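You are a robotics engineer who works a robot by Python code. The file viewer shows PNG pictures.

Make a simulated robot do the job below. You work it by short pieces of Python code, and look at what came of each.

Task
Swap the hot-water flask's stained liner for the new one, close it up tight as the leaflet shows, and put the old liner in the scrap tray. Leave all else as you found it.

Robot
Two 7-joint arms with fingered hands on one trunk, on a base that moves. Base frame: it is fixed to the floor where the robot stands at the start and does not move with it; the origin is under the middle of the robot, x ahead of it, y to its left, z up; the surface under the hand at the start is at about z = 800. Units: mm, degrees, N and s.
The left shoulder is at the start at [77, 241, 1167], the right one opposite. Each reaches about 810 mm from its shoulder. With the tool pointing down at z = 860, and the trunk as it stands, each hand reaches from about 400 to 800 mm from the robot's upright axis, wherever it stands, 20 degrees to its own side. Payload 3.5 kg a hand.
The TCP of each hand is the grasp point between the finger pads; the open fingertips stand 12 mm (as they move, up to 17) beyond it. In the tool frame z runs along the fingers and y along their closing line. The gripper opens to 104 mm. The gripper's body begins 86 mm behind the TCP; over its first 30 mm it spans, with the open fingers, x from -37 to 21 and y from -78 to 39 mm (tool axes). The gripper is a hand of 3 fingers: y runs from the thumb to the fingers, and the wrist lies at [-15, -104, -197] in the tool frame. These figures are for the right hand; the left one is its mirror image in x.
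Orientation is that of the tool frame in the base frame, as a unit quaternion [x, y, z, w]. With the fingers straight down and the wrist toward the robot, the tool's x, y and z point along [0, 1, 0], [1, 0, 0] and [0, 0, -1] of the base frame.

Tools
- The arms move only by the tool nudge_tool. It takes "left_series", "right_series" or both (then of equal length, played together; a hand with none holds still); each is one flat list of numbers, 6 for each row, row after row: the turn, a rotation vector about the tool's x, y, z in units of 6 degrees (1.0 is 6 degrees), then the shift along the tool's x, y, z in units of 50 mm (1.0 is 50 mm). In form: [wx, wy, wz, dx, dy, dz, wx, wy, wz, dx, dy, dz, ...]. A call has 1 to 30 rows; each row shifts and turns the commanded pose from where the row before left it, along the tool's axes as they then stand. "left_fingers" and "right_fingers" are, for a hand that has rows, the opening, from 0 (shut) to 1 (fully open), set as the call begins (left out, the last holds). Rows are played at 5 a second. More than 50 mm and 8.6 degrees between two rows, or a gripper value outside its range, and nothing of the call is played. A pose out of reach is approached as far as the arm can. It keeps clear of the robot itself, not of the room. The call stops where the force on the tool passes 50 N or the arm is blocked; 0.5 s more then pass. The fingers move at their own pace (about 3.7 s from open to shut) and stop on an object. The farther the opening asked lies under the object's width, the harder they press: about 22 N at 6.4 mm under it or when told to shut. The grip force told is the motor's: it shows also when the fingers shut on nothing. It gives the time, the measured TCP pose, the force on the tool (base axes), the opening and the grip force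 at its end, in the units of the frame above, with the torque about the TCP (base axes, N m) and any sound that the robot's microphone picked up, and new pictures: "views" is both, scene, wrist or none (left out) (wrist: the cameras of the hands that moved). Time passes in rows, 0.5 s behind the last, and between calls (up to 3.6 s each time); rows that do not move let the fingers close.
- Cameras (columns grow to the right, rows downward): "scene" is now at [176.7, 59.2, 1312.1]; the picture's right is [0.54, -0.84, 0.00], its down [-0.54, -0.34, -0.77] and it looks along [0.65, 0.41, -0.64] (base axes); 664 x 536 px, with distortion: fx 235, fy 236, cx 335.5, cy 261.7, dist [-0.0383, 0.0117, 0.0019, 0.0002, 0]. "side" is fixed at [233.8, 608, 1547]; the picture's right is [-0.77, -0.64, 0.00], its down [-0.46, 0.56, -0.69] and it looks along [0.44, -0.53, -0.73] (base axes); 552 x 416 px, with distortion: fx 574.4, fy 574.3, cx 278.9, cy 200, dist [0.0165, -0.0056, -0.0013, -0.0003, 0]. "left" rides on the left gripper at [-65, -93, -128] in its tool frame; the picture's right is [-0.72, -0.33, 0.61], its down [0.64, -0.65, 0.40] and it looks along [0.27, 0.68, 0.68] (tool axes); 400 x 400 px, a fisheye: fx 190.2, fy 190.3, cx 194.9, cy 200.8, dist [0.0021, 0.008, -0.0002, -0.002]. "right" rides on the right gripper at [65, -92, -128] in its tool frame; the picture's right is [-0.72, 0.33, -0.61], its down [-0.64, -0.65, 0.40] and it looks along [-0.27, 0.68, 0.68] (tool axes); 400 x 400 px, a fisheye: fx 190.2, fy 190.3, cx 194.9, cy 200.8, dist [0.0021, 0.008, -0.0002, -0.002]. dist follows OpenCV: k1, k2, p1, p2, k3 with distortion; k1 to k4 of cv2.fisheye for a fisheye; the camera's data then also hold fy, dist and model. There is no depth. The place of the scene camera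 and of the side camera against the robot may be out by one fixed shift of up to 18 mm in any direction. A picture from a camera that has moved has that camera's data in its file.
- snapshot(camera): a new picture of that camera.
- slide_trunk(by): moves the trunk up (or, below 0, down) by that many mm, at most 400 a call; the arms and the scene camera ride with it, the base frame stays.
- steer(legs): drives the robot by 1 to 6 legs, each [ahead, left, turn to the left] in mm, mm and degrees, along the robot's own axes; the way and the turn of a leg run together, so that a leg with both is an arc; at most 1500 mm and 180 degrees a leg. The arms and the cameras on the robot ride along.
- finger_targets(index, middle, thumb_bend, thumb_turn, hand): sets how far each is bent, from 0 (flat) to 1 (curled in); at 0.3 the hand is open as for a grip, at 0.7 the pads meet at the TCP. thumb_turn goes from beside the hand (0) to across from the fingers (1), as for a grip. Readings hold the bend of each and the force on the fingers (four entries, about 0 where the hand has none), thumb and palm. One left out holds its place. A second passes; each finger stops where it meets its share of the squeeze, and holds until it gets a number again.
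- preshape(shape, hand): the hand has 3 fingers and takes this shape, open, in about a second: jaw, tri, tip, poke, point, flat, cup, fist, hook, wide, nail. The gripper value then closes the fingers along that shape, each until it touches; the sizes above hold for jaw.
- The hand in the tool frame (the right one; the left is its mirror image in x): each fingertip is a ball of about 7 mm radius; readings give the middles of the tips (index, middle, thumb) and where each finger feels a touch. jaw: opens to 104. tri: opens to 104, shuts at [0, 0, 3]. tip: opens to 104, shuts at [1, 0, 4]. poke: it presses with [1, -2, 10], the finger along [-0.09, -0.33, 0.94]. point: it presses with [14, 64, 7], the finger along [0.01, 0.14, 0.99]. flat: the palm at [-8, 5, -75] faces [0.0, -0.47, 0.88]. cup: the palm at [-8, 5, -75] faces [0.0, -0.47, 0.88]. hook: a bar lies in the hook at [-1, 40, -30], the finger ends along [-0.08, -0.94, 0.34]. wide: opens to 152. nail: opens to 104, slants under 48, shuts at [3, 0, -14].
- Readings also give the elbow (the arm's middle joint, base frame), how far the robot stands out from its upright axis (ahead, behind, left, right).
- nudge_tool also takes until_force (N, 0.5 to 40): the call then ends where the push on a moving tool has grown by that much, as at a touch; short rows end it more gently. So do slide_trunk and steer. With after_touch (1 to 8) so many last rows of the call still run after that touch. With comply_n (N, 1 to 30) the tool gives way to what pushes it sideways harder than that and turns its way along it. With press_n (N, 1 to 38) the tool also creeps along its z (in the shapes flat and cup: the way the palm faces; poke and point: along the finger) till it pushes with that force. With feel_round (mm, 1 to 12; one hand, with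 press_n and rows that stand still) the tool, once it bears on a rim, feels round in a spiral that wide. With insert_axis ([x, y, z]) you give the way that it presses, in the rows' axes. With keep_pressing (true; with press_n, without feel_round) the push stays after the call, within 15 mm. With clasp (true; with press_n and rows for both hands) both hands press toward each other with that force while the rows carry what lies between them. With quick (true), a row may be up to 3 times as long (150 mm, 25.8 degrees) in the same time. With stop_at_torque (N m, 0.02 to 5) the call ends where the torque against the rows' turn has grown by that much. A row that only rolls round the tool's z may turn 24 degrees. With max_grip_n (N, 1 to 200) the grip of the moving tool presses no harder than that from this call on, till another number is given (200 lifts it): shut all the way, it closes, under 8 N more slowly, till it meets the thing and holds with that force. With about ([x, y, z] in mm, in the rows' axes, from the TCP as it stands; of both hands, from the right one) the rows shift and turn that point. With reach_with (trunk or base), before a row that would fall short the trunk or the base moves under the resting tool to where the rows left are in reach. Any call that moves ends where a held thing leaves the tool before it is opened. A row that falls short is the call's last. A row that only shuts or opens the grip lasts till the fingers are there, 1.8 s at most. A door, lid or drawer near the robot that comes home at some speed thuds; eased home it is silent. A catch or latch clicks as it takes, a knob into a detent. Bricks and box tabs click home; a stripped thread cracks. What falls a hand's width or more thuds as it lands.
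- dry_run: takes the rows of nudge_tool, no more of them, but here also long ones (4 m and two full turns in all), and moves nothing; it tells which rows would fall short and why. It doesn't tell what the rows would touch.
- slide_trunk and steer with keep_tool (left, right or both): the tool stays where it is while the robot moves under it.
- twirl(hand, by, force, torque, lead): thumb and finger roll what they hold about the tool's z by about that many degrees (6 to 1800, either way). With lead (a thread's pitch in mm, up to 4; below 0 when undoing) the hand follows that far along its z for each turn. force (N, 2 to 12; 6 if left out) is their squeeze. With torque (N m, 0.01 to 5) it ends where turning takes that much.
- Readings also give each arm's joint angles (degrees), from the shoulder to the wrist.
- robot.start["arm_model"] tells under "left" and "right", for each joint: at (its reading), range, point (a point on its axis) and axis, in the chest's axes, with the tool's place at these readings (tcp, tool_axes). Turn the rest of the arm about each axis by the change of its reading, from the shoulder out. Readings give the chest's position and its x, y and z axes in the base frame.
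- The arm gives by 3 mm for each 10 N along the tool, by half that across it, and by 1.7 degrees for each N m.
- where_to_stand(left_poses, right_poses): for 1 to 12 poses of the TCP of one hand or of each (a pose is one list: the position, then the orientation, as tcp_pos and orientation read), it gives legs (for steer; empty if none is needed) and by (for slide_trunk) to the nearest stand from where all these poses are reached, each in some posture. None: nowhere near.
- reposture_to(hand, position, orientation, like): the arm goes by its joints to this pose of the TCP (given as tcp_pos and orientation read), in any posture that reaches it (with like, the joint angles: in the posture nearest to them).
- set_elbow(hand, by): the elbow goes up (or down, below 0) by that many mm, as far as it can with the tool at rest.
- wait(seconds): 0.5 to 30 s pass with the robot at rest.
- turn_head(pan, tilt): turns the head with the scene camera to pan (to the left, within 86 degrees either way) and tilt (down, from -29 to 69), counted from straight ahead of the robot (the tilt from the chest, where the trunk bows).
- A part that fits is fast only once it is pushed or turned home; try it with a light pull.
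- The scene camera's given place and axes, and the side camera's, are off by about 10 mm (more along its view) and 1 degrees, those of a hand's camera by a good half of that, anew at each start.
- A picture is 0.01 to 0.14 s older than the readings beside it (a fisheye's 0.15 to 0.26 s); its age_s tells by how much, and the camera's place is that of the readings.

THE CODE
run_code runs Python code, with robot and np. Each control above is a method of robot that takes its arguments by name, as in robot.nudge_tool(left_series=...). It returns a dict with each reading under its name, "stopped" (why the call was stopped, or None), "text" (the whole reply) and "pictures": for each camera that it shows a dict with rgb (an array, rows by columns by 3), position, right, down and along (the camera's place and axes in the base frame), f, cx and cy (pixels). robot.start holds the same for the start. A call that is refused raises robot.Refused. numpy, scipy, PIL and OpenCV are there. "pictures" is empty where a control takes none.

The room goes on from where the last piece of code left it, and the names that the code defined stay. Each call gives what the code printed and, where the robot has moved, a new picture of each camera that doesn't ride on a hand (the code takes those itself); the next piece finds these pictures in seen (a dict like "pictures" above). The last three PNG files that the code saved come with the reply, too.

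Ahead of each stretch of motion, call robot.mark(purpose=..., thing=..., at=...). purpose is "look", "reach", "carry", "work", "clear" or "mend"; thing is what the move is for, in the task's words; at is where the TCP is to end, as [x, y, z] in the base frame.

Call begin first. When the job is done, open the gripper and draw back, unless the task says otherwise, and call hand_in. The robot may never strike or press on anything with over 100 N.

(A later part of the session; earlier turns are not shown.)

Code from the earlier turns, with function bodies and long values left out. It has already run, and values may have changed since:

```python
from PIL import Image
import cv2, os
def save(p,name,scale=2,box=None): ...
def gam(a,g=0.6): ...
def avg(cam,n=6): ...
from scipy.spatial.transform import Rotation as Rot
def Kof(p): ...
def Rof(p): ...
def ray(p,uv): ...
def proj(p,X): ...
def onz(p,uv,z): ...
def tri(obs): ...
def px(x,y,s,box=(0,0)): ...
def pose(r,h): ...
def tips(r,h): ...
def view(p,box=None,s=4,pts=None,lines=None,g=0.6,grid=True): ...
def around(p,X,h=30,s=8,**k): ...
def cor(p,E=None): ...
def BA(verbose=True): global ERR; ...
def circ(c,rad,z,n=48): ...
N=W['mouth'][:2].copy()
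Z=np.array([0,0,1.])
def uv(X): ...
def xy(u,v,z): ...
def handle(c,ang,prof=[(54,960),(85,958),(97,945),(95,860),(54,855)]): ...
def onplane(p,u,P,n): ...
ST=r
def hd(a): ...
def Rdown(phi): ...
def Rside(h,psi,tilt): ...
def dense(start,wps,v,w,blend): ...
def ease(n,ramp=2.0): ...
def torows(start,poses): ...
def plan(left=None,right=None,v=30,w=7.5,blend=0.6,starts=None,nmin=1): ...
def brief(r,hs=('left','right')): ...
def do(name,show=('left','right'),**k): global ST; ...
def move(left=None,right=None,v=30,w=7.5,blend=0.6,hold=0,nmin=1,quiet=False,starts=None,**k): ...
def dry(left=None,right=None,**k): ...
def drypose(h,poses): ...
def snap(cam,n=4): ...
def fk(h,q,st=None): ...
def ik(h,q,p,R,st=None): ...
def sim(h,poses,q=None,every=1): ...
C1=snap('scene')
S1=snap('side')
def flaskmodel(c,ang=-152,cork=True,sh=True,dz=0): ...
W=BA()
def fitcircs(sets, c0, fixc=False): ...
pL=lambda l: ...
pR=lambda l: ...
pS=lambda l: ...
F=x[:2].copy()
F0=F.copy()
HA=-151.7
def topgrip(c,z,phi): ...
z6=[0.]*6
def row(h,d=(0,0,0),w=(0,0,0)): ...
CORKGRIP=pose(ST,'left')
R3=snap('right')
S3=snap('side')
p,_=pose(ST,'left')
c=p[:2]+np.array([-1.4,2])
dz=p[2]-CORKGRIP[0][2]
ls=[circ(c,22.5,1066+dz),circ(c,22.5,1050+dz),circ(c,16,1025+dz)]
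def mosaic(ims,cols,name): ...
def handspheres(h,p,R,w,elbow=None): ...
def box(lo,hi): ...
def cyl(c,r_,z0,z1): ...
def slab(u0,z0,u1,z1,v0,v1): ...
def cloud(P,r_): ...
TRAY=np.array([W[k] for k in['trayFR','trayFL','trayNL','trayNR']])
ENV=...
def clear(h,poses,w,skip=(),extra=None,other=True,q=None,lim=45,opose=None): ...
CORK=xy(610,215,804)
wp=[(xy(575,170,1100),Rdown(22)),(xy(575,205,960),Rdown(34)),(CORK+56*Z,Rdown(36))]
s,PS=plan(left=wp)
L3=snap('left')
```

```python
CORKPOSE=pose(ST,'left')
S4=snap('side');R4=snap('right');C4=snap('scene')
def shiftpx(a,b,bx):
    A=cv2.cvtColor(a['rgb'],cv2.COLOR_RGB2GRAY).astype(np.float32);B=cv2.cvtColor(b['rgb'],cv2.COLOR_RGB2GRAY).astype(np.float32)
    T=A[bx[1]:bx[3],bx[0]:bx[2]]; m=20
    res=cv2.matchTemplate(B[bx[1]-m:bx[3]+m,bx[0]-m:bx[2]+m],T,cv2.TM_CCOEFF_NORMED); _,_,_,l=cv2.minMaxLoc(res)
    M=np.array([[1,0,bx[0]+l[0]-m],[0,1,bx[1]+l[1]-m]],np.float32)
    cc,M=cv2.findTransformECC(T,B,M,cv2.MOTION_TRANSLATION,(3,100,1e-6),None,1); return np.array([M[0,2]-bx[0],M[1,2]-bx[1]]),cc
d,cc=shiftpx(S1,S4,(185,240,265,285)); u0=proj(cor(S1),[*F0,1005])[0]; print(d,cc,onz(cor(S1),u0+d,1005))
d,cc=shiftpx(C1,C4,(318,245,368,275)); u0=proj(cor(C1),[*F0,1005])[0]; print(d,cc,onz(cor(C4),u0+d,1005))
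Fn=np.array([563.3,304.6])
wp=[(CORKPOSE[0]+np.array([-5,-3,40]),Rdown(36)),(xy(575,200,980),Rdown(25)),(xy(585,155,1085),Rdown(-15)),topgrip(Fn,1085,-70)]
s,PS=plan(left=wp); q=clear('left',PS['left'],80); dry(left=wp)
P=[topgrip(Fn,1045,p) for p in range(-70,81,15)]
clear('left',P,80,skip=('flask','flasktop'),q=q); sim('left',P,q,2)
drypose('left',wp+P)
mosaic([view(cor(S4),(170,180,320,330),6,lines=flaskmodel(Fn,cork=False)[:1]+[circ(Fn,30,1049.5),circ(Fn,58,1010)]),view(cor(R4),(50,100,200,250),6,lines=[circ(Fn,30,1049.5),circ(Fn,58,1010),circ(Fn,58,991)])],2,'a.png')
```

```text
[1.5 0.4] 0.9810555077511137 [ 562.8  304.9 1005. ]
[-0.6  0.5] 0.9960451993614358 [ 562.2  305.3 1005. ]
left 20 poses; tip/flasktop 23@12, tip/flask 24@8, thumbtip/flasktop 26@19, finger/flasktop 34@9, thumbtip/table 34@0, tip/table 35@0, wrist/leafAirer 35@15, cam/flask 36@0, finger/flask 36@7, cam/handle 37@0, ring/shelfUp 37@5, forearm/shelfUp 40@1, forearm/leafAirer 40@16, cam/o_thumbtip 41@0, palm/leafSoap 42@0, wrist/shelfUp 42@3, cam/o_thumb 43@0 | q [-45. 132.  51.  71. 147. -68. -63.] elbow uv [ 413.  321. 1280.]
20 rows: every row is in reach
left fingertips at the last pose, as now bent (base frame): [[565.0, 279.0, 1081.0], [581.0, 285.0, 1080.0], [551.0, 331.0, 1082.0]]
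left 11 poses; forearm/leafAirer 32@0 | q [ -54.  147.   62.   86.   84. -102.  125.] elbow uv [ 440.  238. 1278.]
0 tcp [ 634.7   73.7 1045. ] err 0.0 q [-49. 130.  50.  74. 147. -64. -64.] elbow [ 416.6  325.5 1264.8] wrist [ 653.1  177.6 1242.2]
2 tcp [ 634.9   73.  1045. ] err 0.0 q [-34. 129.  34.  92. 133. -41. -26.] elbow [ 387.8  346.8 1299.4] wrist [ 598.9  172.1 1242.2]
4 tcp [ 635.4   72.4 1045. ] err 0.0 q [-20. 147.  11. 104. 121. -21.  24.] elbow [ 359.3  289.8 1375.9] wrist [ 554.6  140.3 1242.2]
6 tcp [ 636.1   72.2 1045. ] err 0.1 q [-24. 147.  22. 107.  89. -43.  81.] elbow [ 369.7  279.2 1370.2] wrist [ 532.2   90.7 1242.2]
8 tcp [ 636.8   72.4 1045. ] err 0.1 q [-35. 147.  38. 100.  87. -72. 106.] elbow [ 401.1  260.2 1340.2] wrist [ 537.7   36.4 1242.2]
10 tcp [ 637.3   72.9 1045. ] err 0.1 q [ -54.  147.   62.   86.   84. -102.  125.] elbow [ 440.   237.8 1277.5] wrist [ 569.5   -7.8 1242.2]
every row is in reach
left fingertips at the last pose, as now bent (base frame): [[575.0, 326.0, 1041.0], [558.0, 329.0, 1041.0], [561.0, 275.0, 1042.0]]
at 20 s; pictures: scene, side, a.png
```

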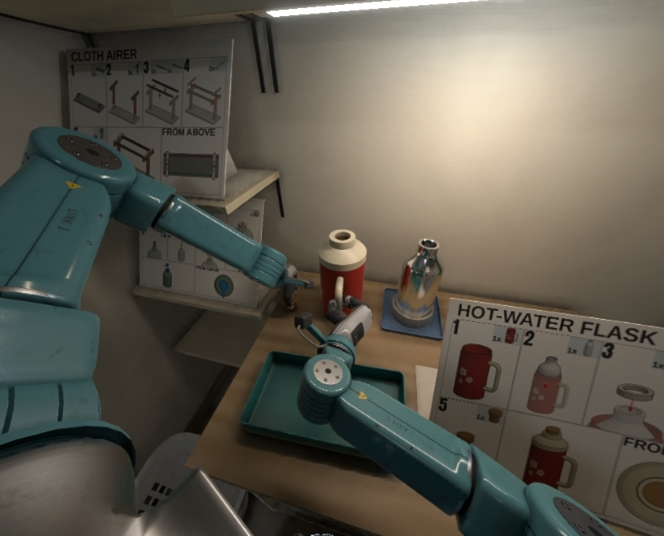

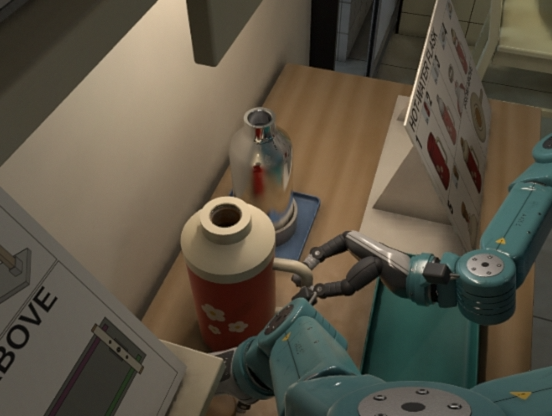

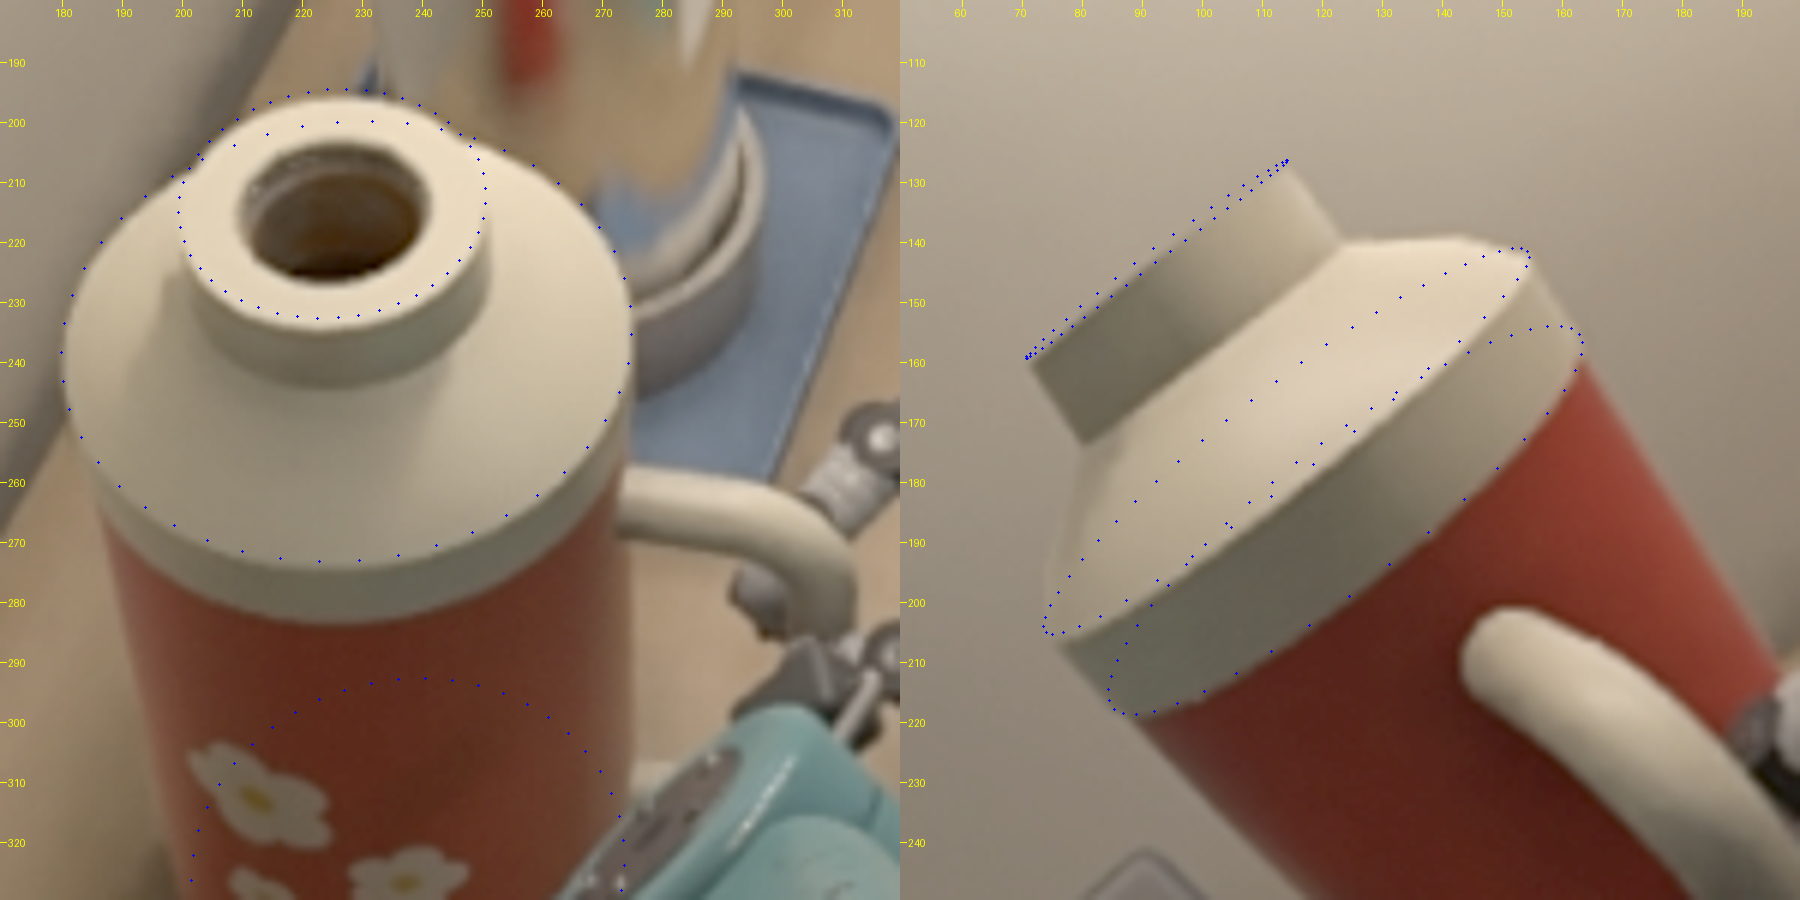

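```python
import re,ast
def drytips(h,rows):
    t=robot.dry_run(**{h+'_series':[float(x) for x in rows]})['text']
    m=re.search(h+r' fingertips at the last pose.*?: (\[\[.*?\]\])',t); 
    return (np.array(ast.literal_eval(m.group(1))) if m else None),t
def cmdpos(h):
    p,R=pose(ST,h);T=tips(ST,h);d=[]
    for o in (0,.25,.5,.75):
        D,_=drytips(h,row(h,(o,o,o))); d.append((D-o-T).mean(0))
    return p+np.mean(d,0)
for h in('left','right'): print(h,pose(ST,h)[0],cmdpos(h))
print(drytips('left',[0,0,0,0,0,-6]))
```

```text
left [485.3 426.3 842.9] [484.5 425.7 842.5]
right [478.1 260.  929.9] [477.7 259.8 930.2]
(array([[ 507.,  435., 1139.],
       [ 497.,  448., 1139.],
       [ 461.,  407., 1140.]]), 'every row is in reach\nleft fingertips at the last pose, as now bent (base frame): [[507.0, 435.0, 1139.0], [497.0, 448.0, 1139.0], [461.0, 407.0, 1140.0]]')
at 20 s; pictures: scene, side
```

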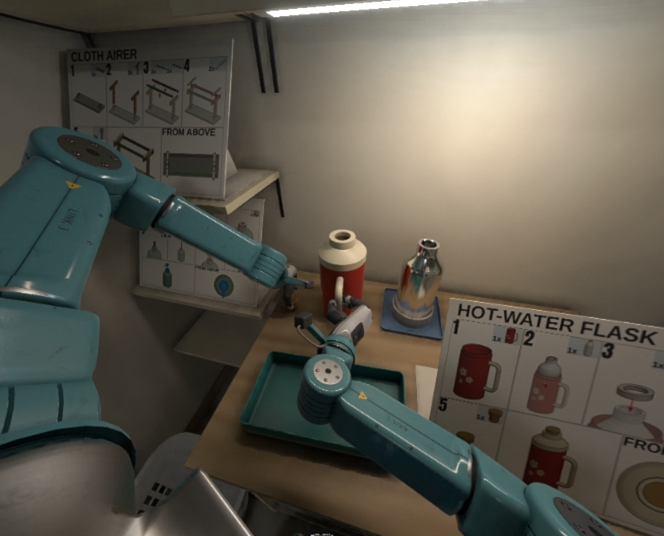

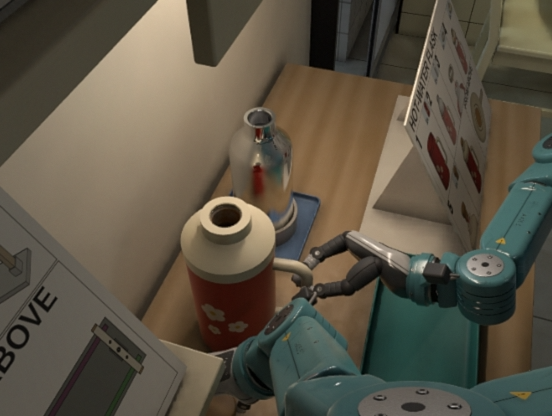

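```python
import time
def cmdpose(h):
    p,R=pose(ST,h); D0,_=drytips(h,z6); cols=[]
    for k in (1,2):
        r_=[0.]*6; r_[3+k]=40; D,_=drytips(h,r_)
        if D is None: return cmdpos(h),R
        cols.append((D-D0).mean(0)/2000)
    M=np.stack([np.cross(cols[0],cols[1]),cols[0],cols[1]],1); u,_,vt=np.linalg.svd(M); M=u@vt
    if np.degrees(Rot.from_matrix(M.T@R).magnitude())>6: print('odd cmd orientation'); M=R
    return cmdpos(h),M
t0=time.time(); cp=cmdpose('left'); print(cp[0],cp[1].round(3).tolist(),time.time()-t0)
def go(left=None,right=None,**k):
    st={h:cmdpose(h) for h,w_ in(('left',left),('right',right)) if w_ is not None}
    move(left,right,starts=st,quiet=True,**k); brief(ST,tuple(st)); return ST
Fn=np.array([562.5,305.0])
robot.mark(purpose="clear",thing="cork",at=CORKPOSE[0].tolist())
do('nudge_tool',show=('left',),left_series=z6*2,left_fingers=0.78)
L4=snap('left')
wp=[(CORKPOSE[0]+np.array([-3,-2,40]),Rdown(36)),(xy(572,198,980),Rdown(25)),(xy(585,150,1090),Rdown(-20)),topgrip(Fn,1088,-58),topgrip(Fn,1044,-60)]
s,PS=plan(left=wp); q=clear('left',PS['left'],80)
mosaic([view(cor(L4),s=2.2)],1,'a.png')
```

```text
Traceback (most recent call last):
  File "code23", line 12, in <module>
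    t0=time.time(); cp=cmdpose('left'); print(cp[0],cp[1].round(3).tolist(),time.time()-t0)
                       ~~~~~~~^^^^^^^^
  File "code23", line 6, in cmdpose
    r_=[0.]*6; r_[3+k]=40; D,_=drytips(h,r_)
                               ~~~~~~~^^^^^^
  File "code22", line 4, in drytips
    t=robot.dry_run(**{h+'_series':[float(x) for x in rows]})['text']
      ~~~~~~~~~~~~~^^^^^^^^^^^^^^^^^^^^^^^^^^^^^^^^^^^^^^^^^^
Refused: 40.0 is not a number from -30 to 30
at 20 s; pictures: scene, side
```

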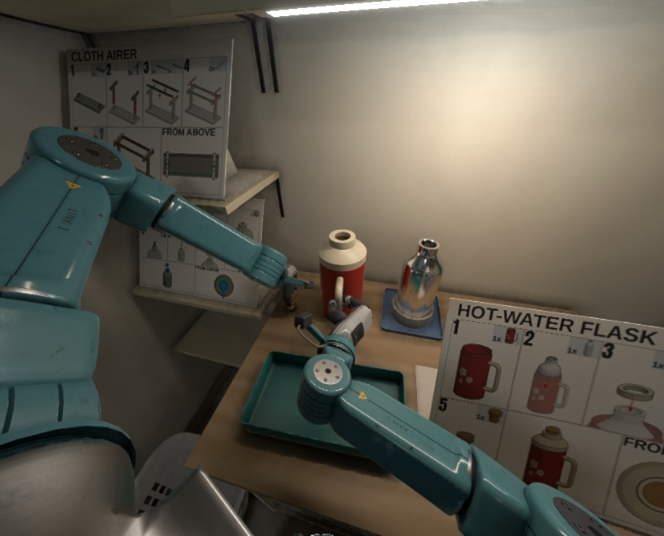

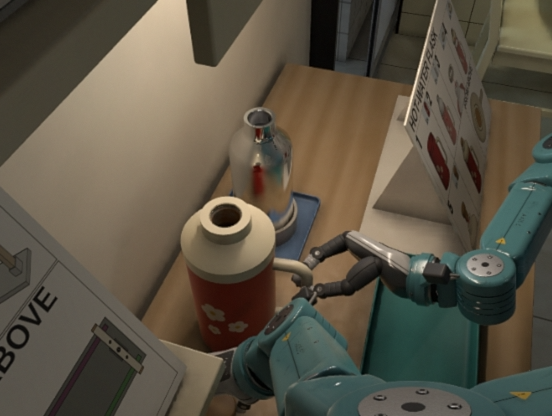

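```python
def cmdpose(h):
    p,R=pose(ST,h); D0,_=drytips(h,z6); cols=[]
    for k in (1,2):
        r_=[0.]*6; r_[3+k]=8; D,_=drytips(h,r_)
        if D is None: print('no tips'); return cmdpos(h),R
        cols.append((D-D0).mean(0)/400)
    M=np.stack([np.cross(cols[0],cols[1]),cols[0],cols[1]],1); u,_,vt=np.linalg.svd(M); M=u@vt
    if np.degrees(Rot.from_matrix(M.T@R).magnitude())>6: print('odd cmd orientation'); M=R
    return cmdpos(h),M
t0=time.time(); cp=cmdpose('left'); print(cp[0], cp[1].round(3).tolist(), time.time()-t0)
def go(left=None,right=None,**k):
    st={h:cmdpose(h) for h,w_ in(('left',left),('right',right)) if w_ is not None}
    move(left,right,starts=st,quiet=True,**k); brief(ST,tuple(st)); return ST
Fn=np.array([562.5,305.0])
wp=[(CORKPOSE[0]+np.array([-3,-2,40]),Rdown(36)),(xy(572,198,980),Rdown(25)),(xy(585,150,1090),Rdown(-20)),topgrip(Fn,1088,-58),topgrip(Fn,1044,-60)]
s,PS=plan(left=wp); q=clear('left',PS['left'],80)
for p,R in PS['left'][-6:]: print(p)
```

```text
[484.5 425.7 842.5] [[-0.592, 0.806, 0.0], [0.806, 0.592, 0.0], [0.0, 0.0, -1.0]] 1.9609041213989258
left 20 poses; tip/flasktop 7@18, thumbtip/flasktop 7@19, thumb/flasktop 18@19, tip/flask 20@19, thumbtip/flask 20@19, finger/flasktop 22@19, knuckle/flasktop 31@19, finger/flask 33@7, thumbtip/table 34@0, tip/table 35@0, cam/flask 35@0, cam/handle 37@0, forearm/leafAirer 37@19, forearm/shelfUp 39@1, ring/shelfUp 40@7, cam/o_thumbtip 41@0, wrist/shelfUp 42@2, palm/leafSoap 42@0, cam/o_thumb 43@0, wrist/leafAirer 43@14 | q [-45. 128.  47.  81. 142. -56. -52.] elbow uv [ 406.  340. 1271.]
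[ 527.4  328.3 1088.9]
[ 541.6  318.2 1088.5]
[ 554.4  309.1 1085.3]
[ 560.6  304.8 1068.5]
[ 561.2  304.3 1051.5]
[ 561.3  304.3 1044. ]
at 20 s; pictures: scene, side
```

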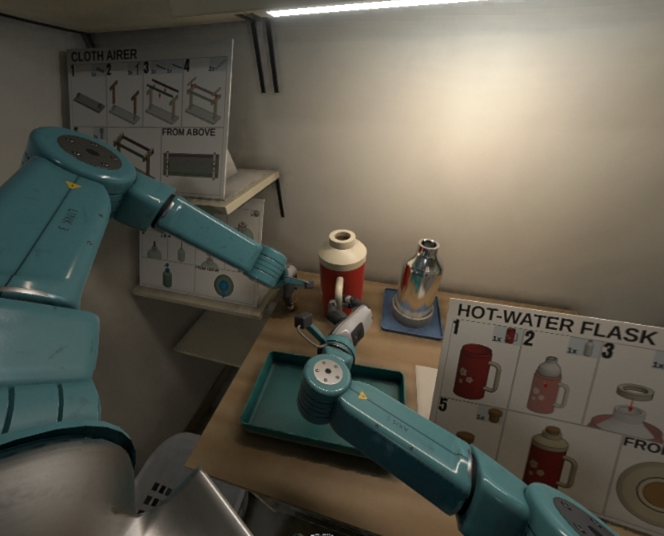

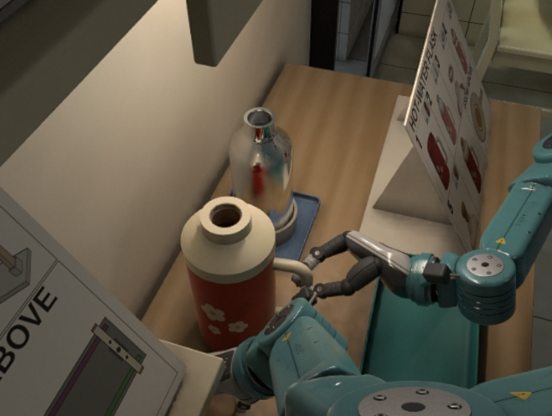

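```python
robot.mark(purpose="clear",thing="cork",at=CORKPOSE[0].tolist())
do('nudge_tool',show=('left',),left_series=z6,left_fingers=0.76)
robot.mark(purpose="reach",thing="flask's shoulder",at=wp[-1][0].tolist())
go(left=wp,v=26)
L4=snap('left');R5=snap('right')
mosaic([view(cor(L4),s=2.2),view(cor(R5),s=2.2)],2,'a.png')
```

```text
t 21.7 stopped: None chest [57.1, 0.7, 1170.4]
  * left_mean force : [0.2, 0.13, 0.13]
  * right_mean force : [0.13, 0.34, 0.43]
  * right_touch : [[5.2, 4.7, -1.3], [-11.3, 5.6, 1.6], [0.4, -8.7, -0.1]]
  * left joints allow a turn about the tool's z of : [140.0, -100.0]
  left [484.5 425.2 843.3] y [0.809, 0.588, 0.003] z [0.003, 0.001, -1.0] F [0.5, 0.0, 0.0] T [-0.01, 0.0, 0.0] w 80.0 gf 0.1
     q [-47.2, 121.6, 18.1, 113.9, 40.1, -50.7, 115.2] elb [227.3, 494.0, 1235.7] ff [0.0, 0.0, 0.0, 0.0, 0.1, 0.1] tips [[-5.7, 46.2, 3.7], [11.9, 45.8, 3.6], [0.0, -47.7, 2.6]]
t 26.2 stopped: None chest [57.1, 0.7, 1170.6]
  * right_touch : [[6.2, 3.9, -2.4], [-12.1, 5.6, 2.0], [0.2, -8.6, 0.0]]
  * left joints allow a turn about the tool's z of : [50.0, -50.0]
  left [ 560.8  303.  1046.3] y [0.502, -0.865, -0.003] z [-0.004, 0.001, -1.0] F [1.1, -0.2, 0.0] T [0.01, 0.0, -0.03] w 80.3 gf 0.0
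     q [-44.9, 127.9, 47.8, 80.5, 141.6, -56.4, -51.7] elb [251.8, 464.5, 1268.0] ff [0.0, 0.0, 0.1, 0.0, 0.0, 0.0] tips [[-5.7, 46.2, 3.7], [11.3, 45.9, 3.5], [0.0, -47.7, 2.6]]
at 26 s; pictures: scene, side, a.png
```

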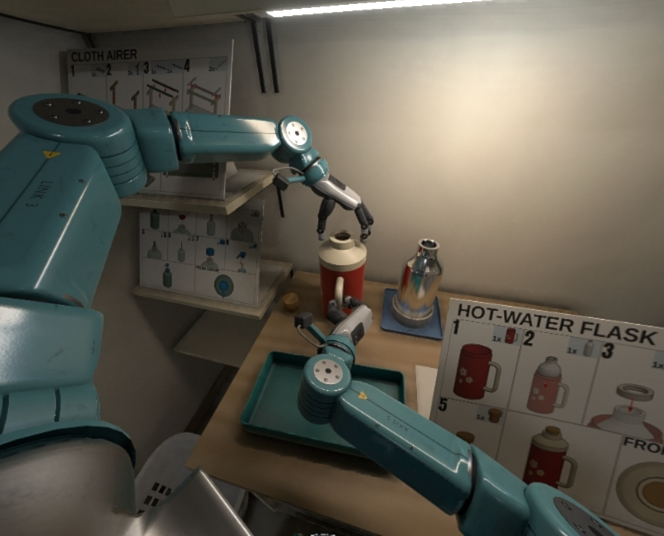

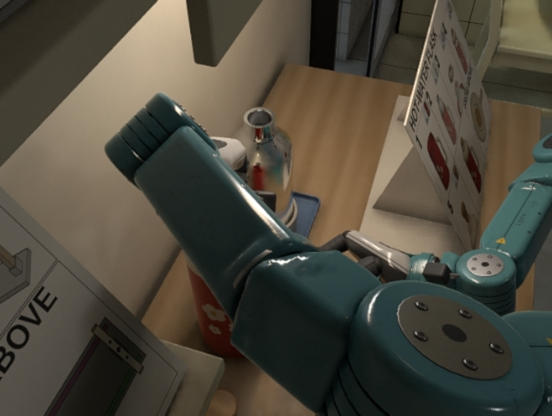

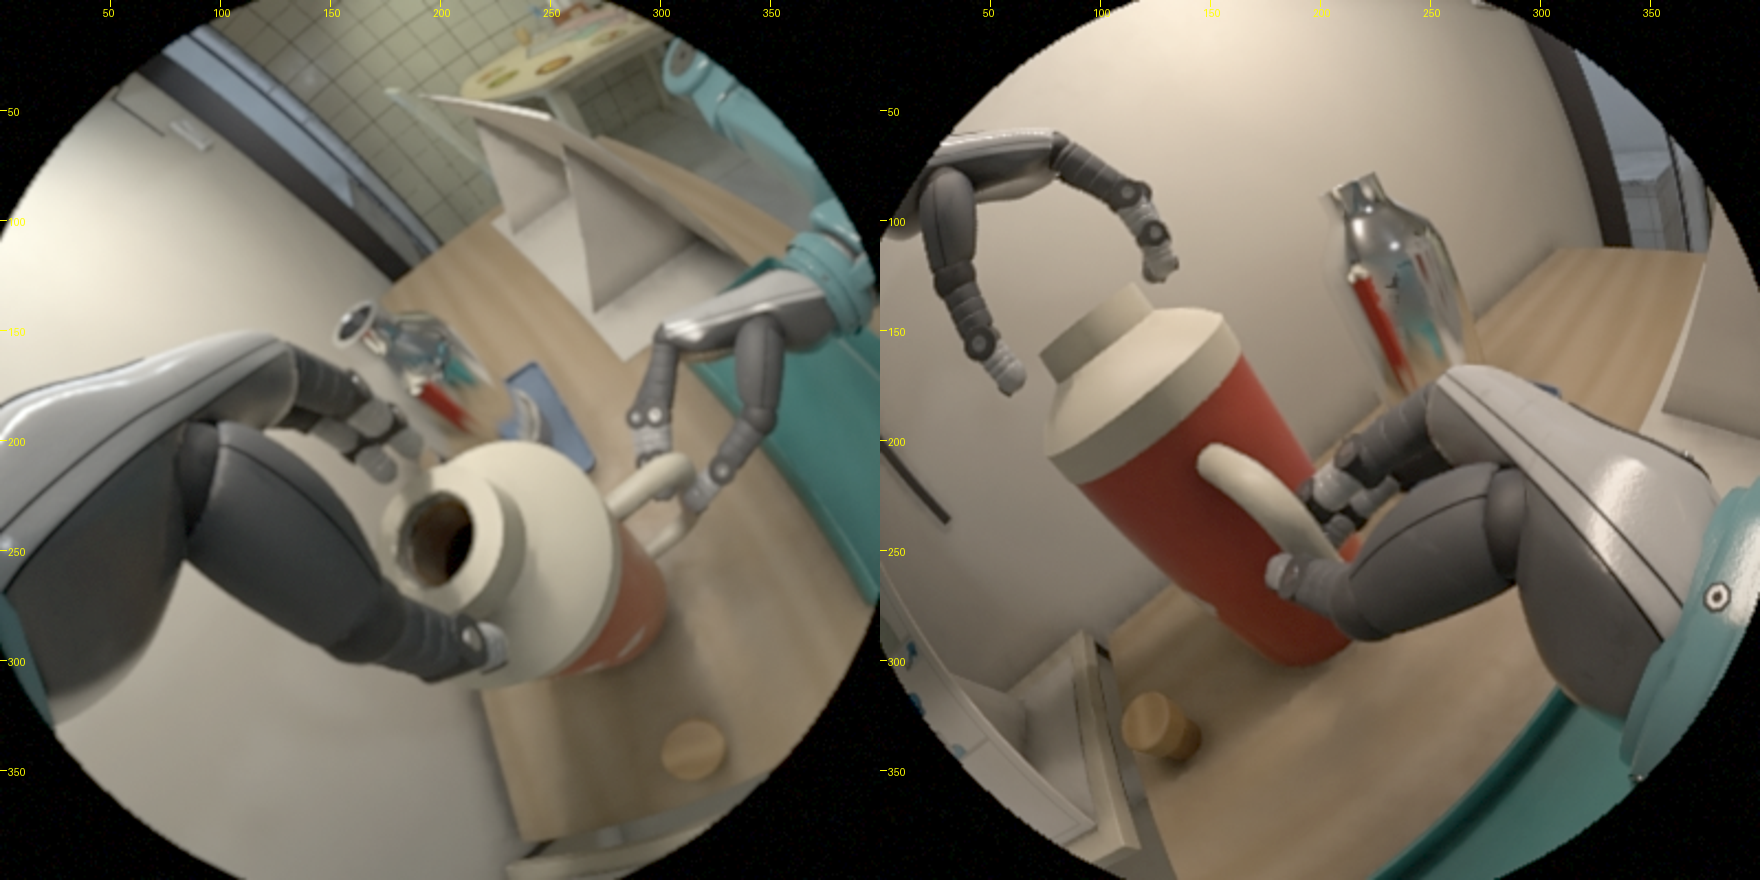

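```python
do('nudge_tool',left_series=row('left',(0.3,0.8,-1.5))+z6*4,left_fingers=0)
def touchcentre(h='left'):
    p,R=pose(ST,h); T=np.array(ST[h+'_touch'],float)
    A=np.c_[2*T[:,:2],np.ones(len(T))]; s=np.linalg.lstsq(A,(T[:,:2]**2).sum(1),rcond=None)[0]
    c=np.array([s[0],s[1],T[:,2].mean()]); return p+R@c,np.sqrt(s[2]+s[0]**2+s[1]**2),c
print(touchcentre())
print(robot.dry_run(left_series=[0,0,-2.5,0,0,0]*9)['text'])
L5=snap('left');R5=snap('right')
mosaic([view(cor(L5),(130,160,380,360),3.5),view(cor(R5),(0,80,250,330),3.5)],2,'a.png')
```

```text
t 27.7 stopped: None chest [57.2, 0.6, 1170.6]
  * left_mean force : [0.44, -0.37, -0.22]
  * left_touch : [[-5.0, 28.9, 3.9], [9.2, 27.9, 3.8], [0.3, -31.7, 3.0]]
  * right_mean force : [0.25, 0.7, 1.29]
  * right_touch : [[5.8, 4.4, -1.2], [-11.8, 6.3, 2.5], [0.1, -9.0, -1.0]]
  * left joints allow a turn about the tool's z of : [50.0, -50.0]
  left [ 562.1  304.9 1044.2] y [0.502, -0.865, -0.003] z [-0.004, 0.001, -1.0] F [1.6, -0.6, 0.7] T [0.01, 0.01, 0.01] w 55.2 gf 22.3
     q [-45.1, 127.8, 47.8, 80.4, 141.6, -56.2, -51.9] elb [250.7, 466.0, 1266.9] ff [4.0, 2.9, 0.0, 0.1, 5.7, 0.1] tips [[-5.6, 33.4, 3.5], [11.4, 33.6, 4.5], [-0.5, -35.9, 3.1]]
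  right [478.1 259.2 930.3] y [0.838, -0.545, -0.004] z [0.509, 0.786, -0.351] F [0.0, 1.7, 1.0] T [-0.04, 0.04, 0.01] w 6.2 gf 22.2
     q [57.0, -17.5, -88.7, 78.7, -24.4, -77.7, 158.4] elb [283.8, -124.6, 980.7] ff [13.7, 6.0, 0.0, 0.0, 18.7, 0.0] tips [[6.2, 5.9, 3.6], [-10.3, 11.1, 3.0], [0.5, -12.8, 1.4]]
(array([ 561.5,  305.9, 1040.6]), np.float64(30.50824778384695), array([ 0. , -1.2,  3.6]))
every row is in reach
left fingertips at the last pose, as now bent (base frame): [[577.0, 337.0, 1039.0], [560.0, 340.0, 1039.0], [552.0, 270.0, 1040.0]]
at 28 s; pictures: scene, side, a.png
```

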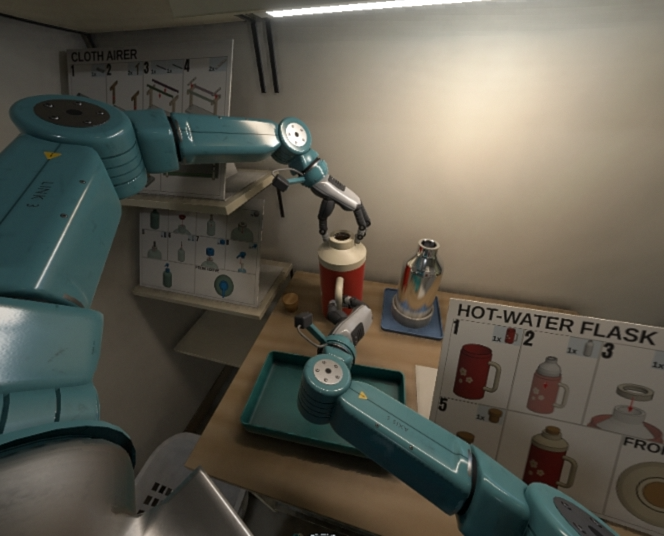

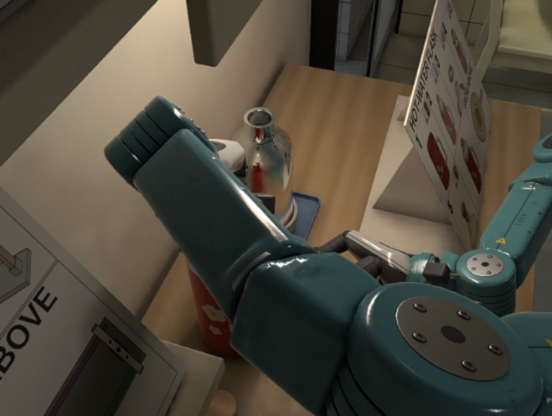

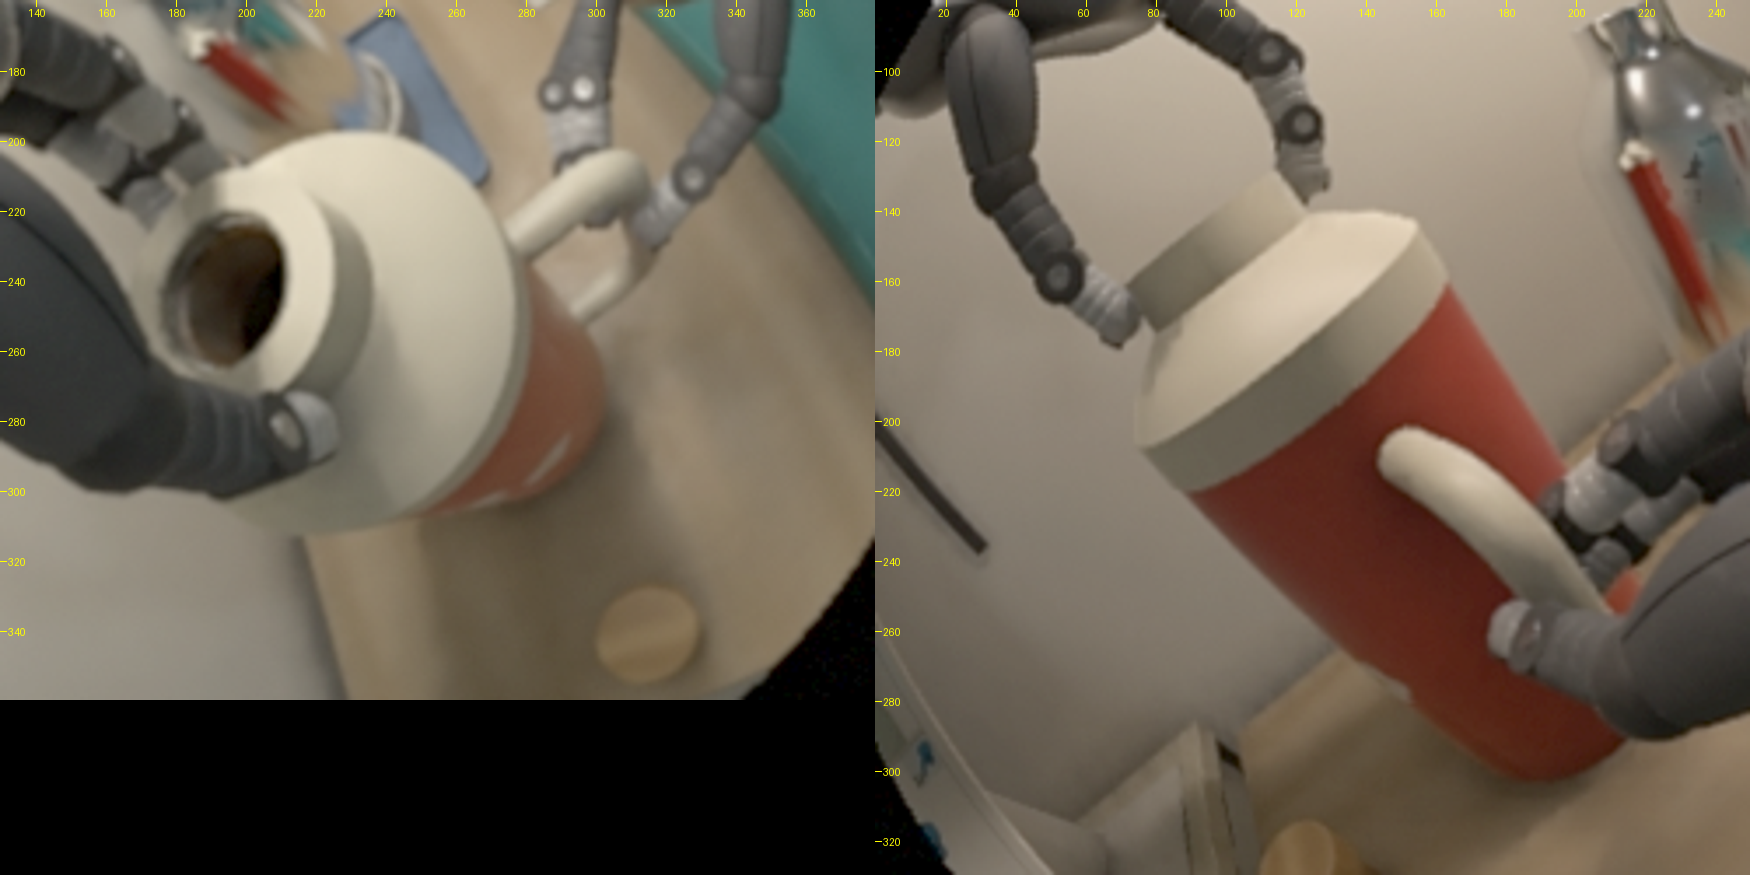

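```python
robot.mark(purpose="work",thing="flask's shoulder",at=pose(ST,'left')[0].tolist())
rows=z6*2+[0,0,-0.5,0,0,0]*2+[0,0,-0.8,0,0,0]*5
do('nudge_tool',left_series=rows,about=[0.7,-0.8,0],stop_at_torque=1.0)
L6=snap('left');R6=snap('right')
mosaic([view(cor(L6),(130,140,380,360),3.5),view(cor(R6),(0,80,250,330),3.5)],2,'a.png')
```

```text
t 30.4 stopped: None chest [57.3, -0.5, 1169.7]
  * left_touch : [[-4.6, 28.5, 4.6], [11.0, 25.0, 3.8], [-4.6, -31.9, 3.2]]
  * right_touch : [[6.5, 4.5, -3.7], [-11.3, 5.5, 2.1], [-0.2, -7.9, -1.8]]
  * left joints allow a turn about the tool's z of : [80.0, -20.0]
  left [ 562.6  306.5 1044. ] y [0.865, -0.502, 0.0] z [0.0, 0.0, -1.0] F [-0.2, 1.5, 2.4] T [0.0, 0.0, -0.07] w 48.1 gf 22.7
     q [-28.5, 131.1, 27.8, 96.2, 127.5, -34.9, -10.2] elb [225.8, 458.5, 1313.5] ff [14.4, 7.5, 0.1, 0.0, 20.0, 0.0] tips [[-6.0, 32.3, 4.4], [12.3, 30.3, 3.8], [-6.2, -37.1, 2.4]]
  right [478.6 258.7 929.9] y [0.838, -0.545, -0.004] z [0.509, 0.786, -0.351] F [1.6, -0.4, 0.4] T [-0.01, -0.01, 0.03] w 6.2 gf 21.5
     q [57.0, -17.4, -88.6, 78.8, -24.3, -77.8, 158.3] elb [285.0, -126.9, 977.5] ff [13.2, 5.8, 0.1, 0.0, 17.2, 0.0] tips [[6.2, 5.9, 3.6], [-10.0, 11.4, 3.0], [0.6, -11.6, 1.6]]
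at 30 s; pictures: scene, side, a.png
```

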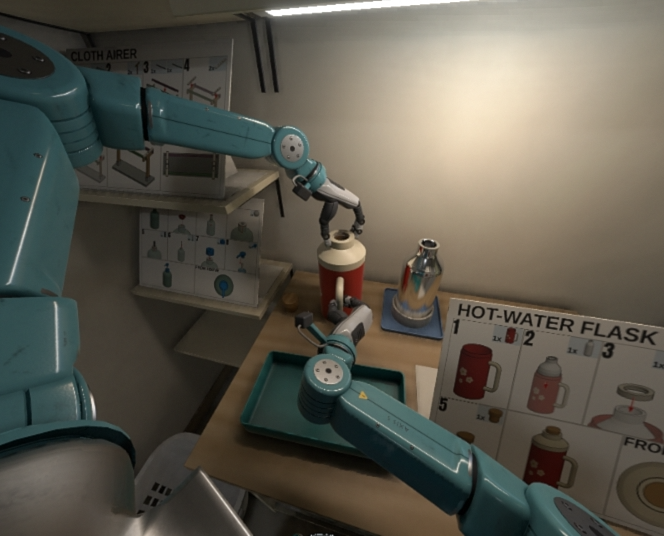

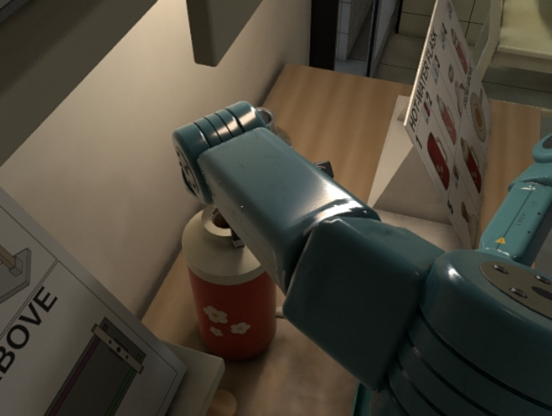

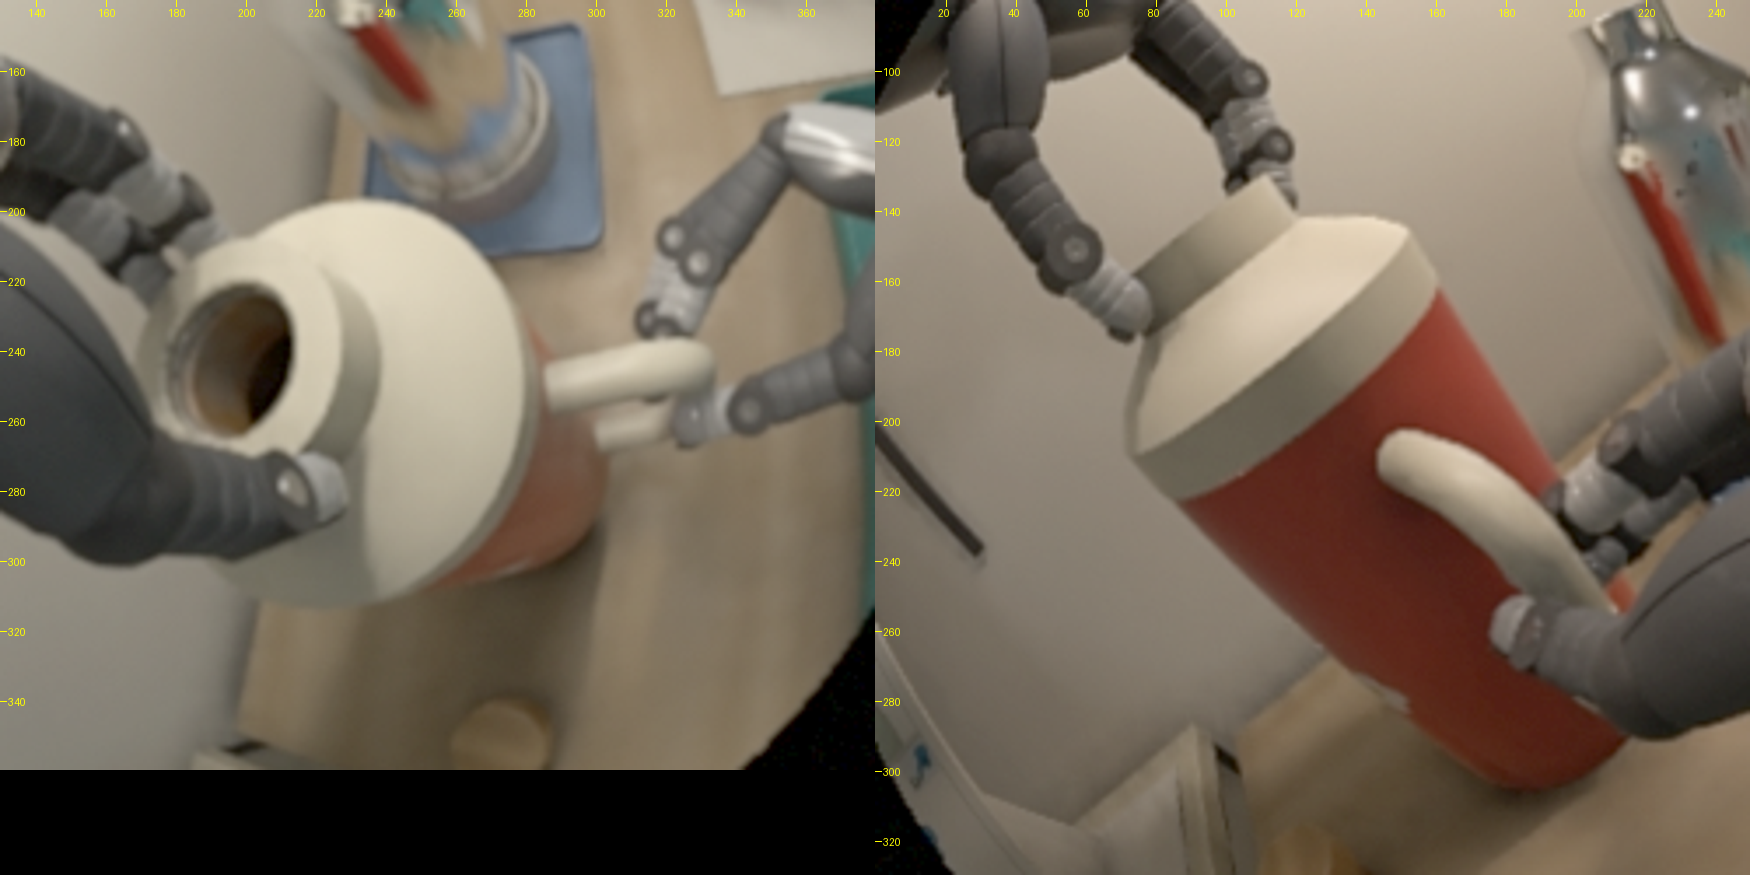

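```python
def tipcentre(h='left',rad=None):
    p,R=pose(ST,h); T=np.array(ST[h+'_fingertips'],float); c=(T[0]+T[1])/4+T[2]/2; return p+R@c,c
print(tipcentre(),touchcentre())
def turnrows(deg,step,rise=0):
    n=1
    while ease(n,1.5)[1]*step<abs(deg): n+=1
    s=np.diff(np.r_[0,ease(n,1.5)[0]]); return [float(x) for k in s for x in (0,0,-deg*k/6,0,0,-rise*k/50)]
c=tipcentre()[1]
rows=turnrows(105,11,1.6)
print(robot.dry_run(left_series=rows)['text'])
do('nudge_tool',left_series=rows+z6*2,about=[float(c[0]),float(c[1]),0],stop_at_torque=0.8)
print(tipcentre(),touchcentre())
L6=snap('left');R6=snap('right')
mosaic([view(cor(L6),(130,140,380,360),3.5),view(cor(R6),(0,80,250,330),3.5)],2,'a.png')
```

```text
(array([ 559.3,  306.6, 1040.8]), array([-1.5, -2.9,  3.2])) (array([ 559.5,  304.6, 1040.1]), np.float64(30.23322431807152), array([-3.2, -1.7,  3.9]))
every row is in reach
left fingertips at the last pose, as now bent (base frame): [[577.0, 335.0, 1041.0], [559.0, 338.0, 1041.0], [559.0, 268.0, 1042.0]]
t 33.5 stopped: None chest [55.7, 0.3, 1170.9]
  * left_mean force : [-2.24, -0.12, 1.48]
  * left_touch : [[-4.8, 26.8, 4.6], [10.4, 26.7, 3.9], [0.7, -32.2, 3.3]]
  * right_mean force : [2.52, 0.83, 0.28]
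  * right_touch : [[5.6, 5.4, -6.2], [-11.8, 4.4, 0.2], [0.3, -7.7, -5.7]]
  * left joints allow a turn about the tool's z of : [190.0, -10.0]
  left [ 557.9  308.7 1044.7] y [0.264, 0.965, 0.0] z [0.002, -0.0, -1.0] F [-1.8, -0.5, 2.3] T [-0.11, 0.04, -0.07] w 49.3 gf 21.9
     q [-47.2, 146.5, 53.6, 91.4, 86.6, -94.8, 122.8] elb [304.3, 387.3, 1298.1] ff [13.6, 8.8, 0.0, 0.1, 21.0, 0.1] tips [[-6.3, 30.3, 4.8], [10.9, 31.3, 4.5], [1.4, -37.1, 3.0]]
  right [477.7 259.9 929.3] y [0.838, -0.545, -0.004] z [0.509, 0.786, -0.351] F [3.2, 2.0, 0.4] T [-0.03, 0.02, 0.02] w 6.4 gf 21.6
     q [56.9, -17.5, -88.7, 78.3, -24.5, -77.4, 158.6] elb [283.6, -122.7, 983.2] ff [13.1, 5.1, 0.0, 0.0, 16.2, 0.0] tips [[6.0, 4.5, 3.3], [-11.1, 9.5, 2.6], [0.9, -9.7, 1.3]]
(array([ 555.3,  306.1, 1040.9]), array([ 1.9, -3.2,  3.8])) (array([ 554.8,  307.2, 1040.8]), np.float64(29.9951399172131), array([ 2.6, -2.3,  3.9]))
at 34 s; pictures: scene, side, a.png
```

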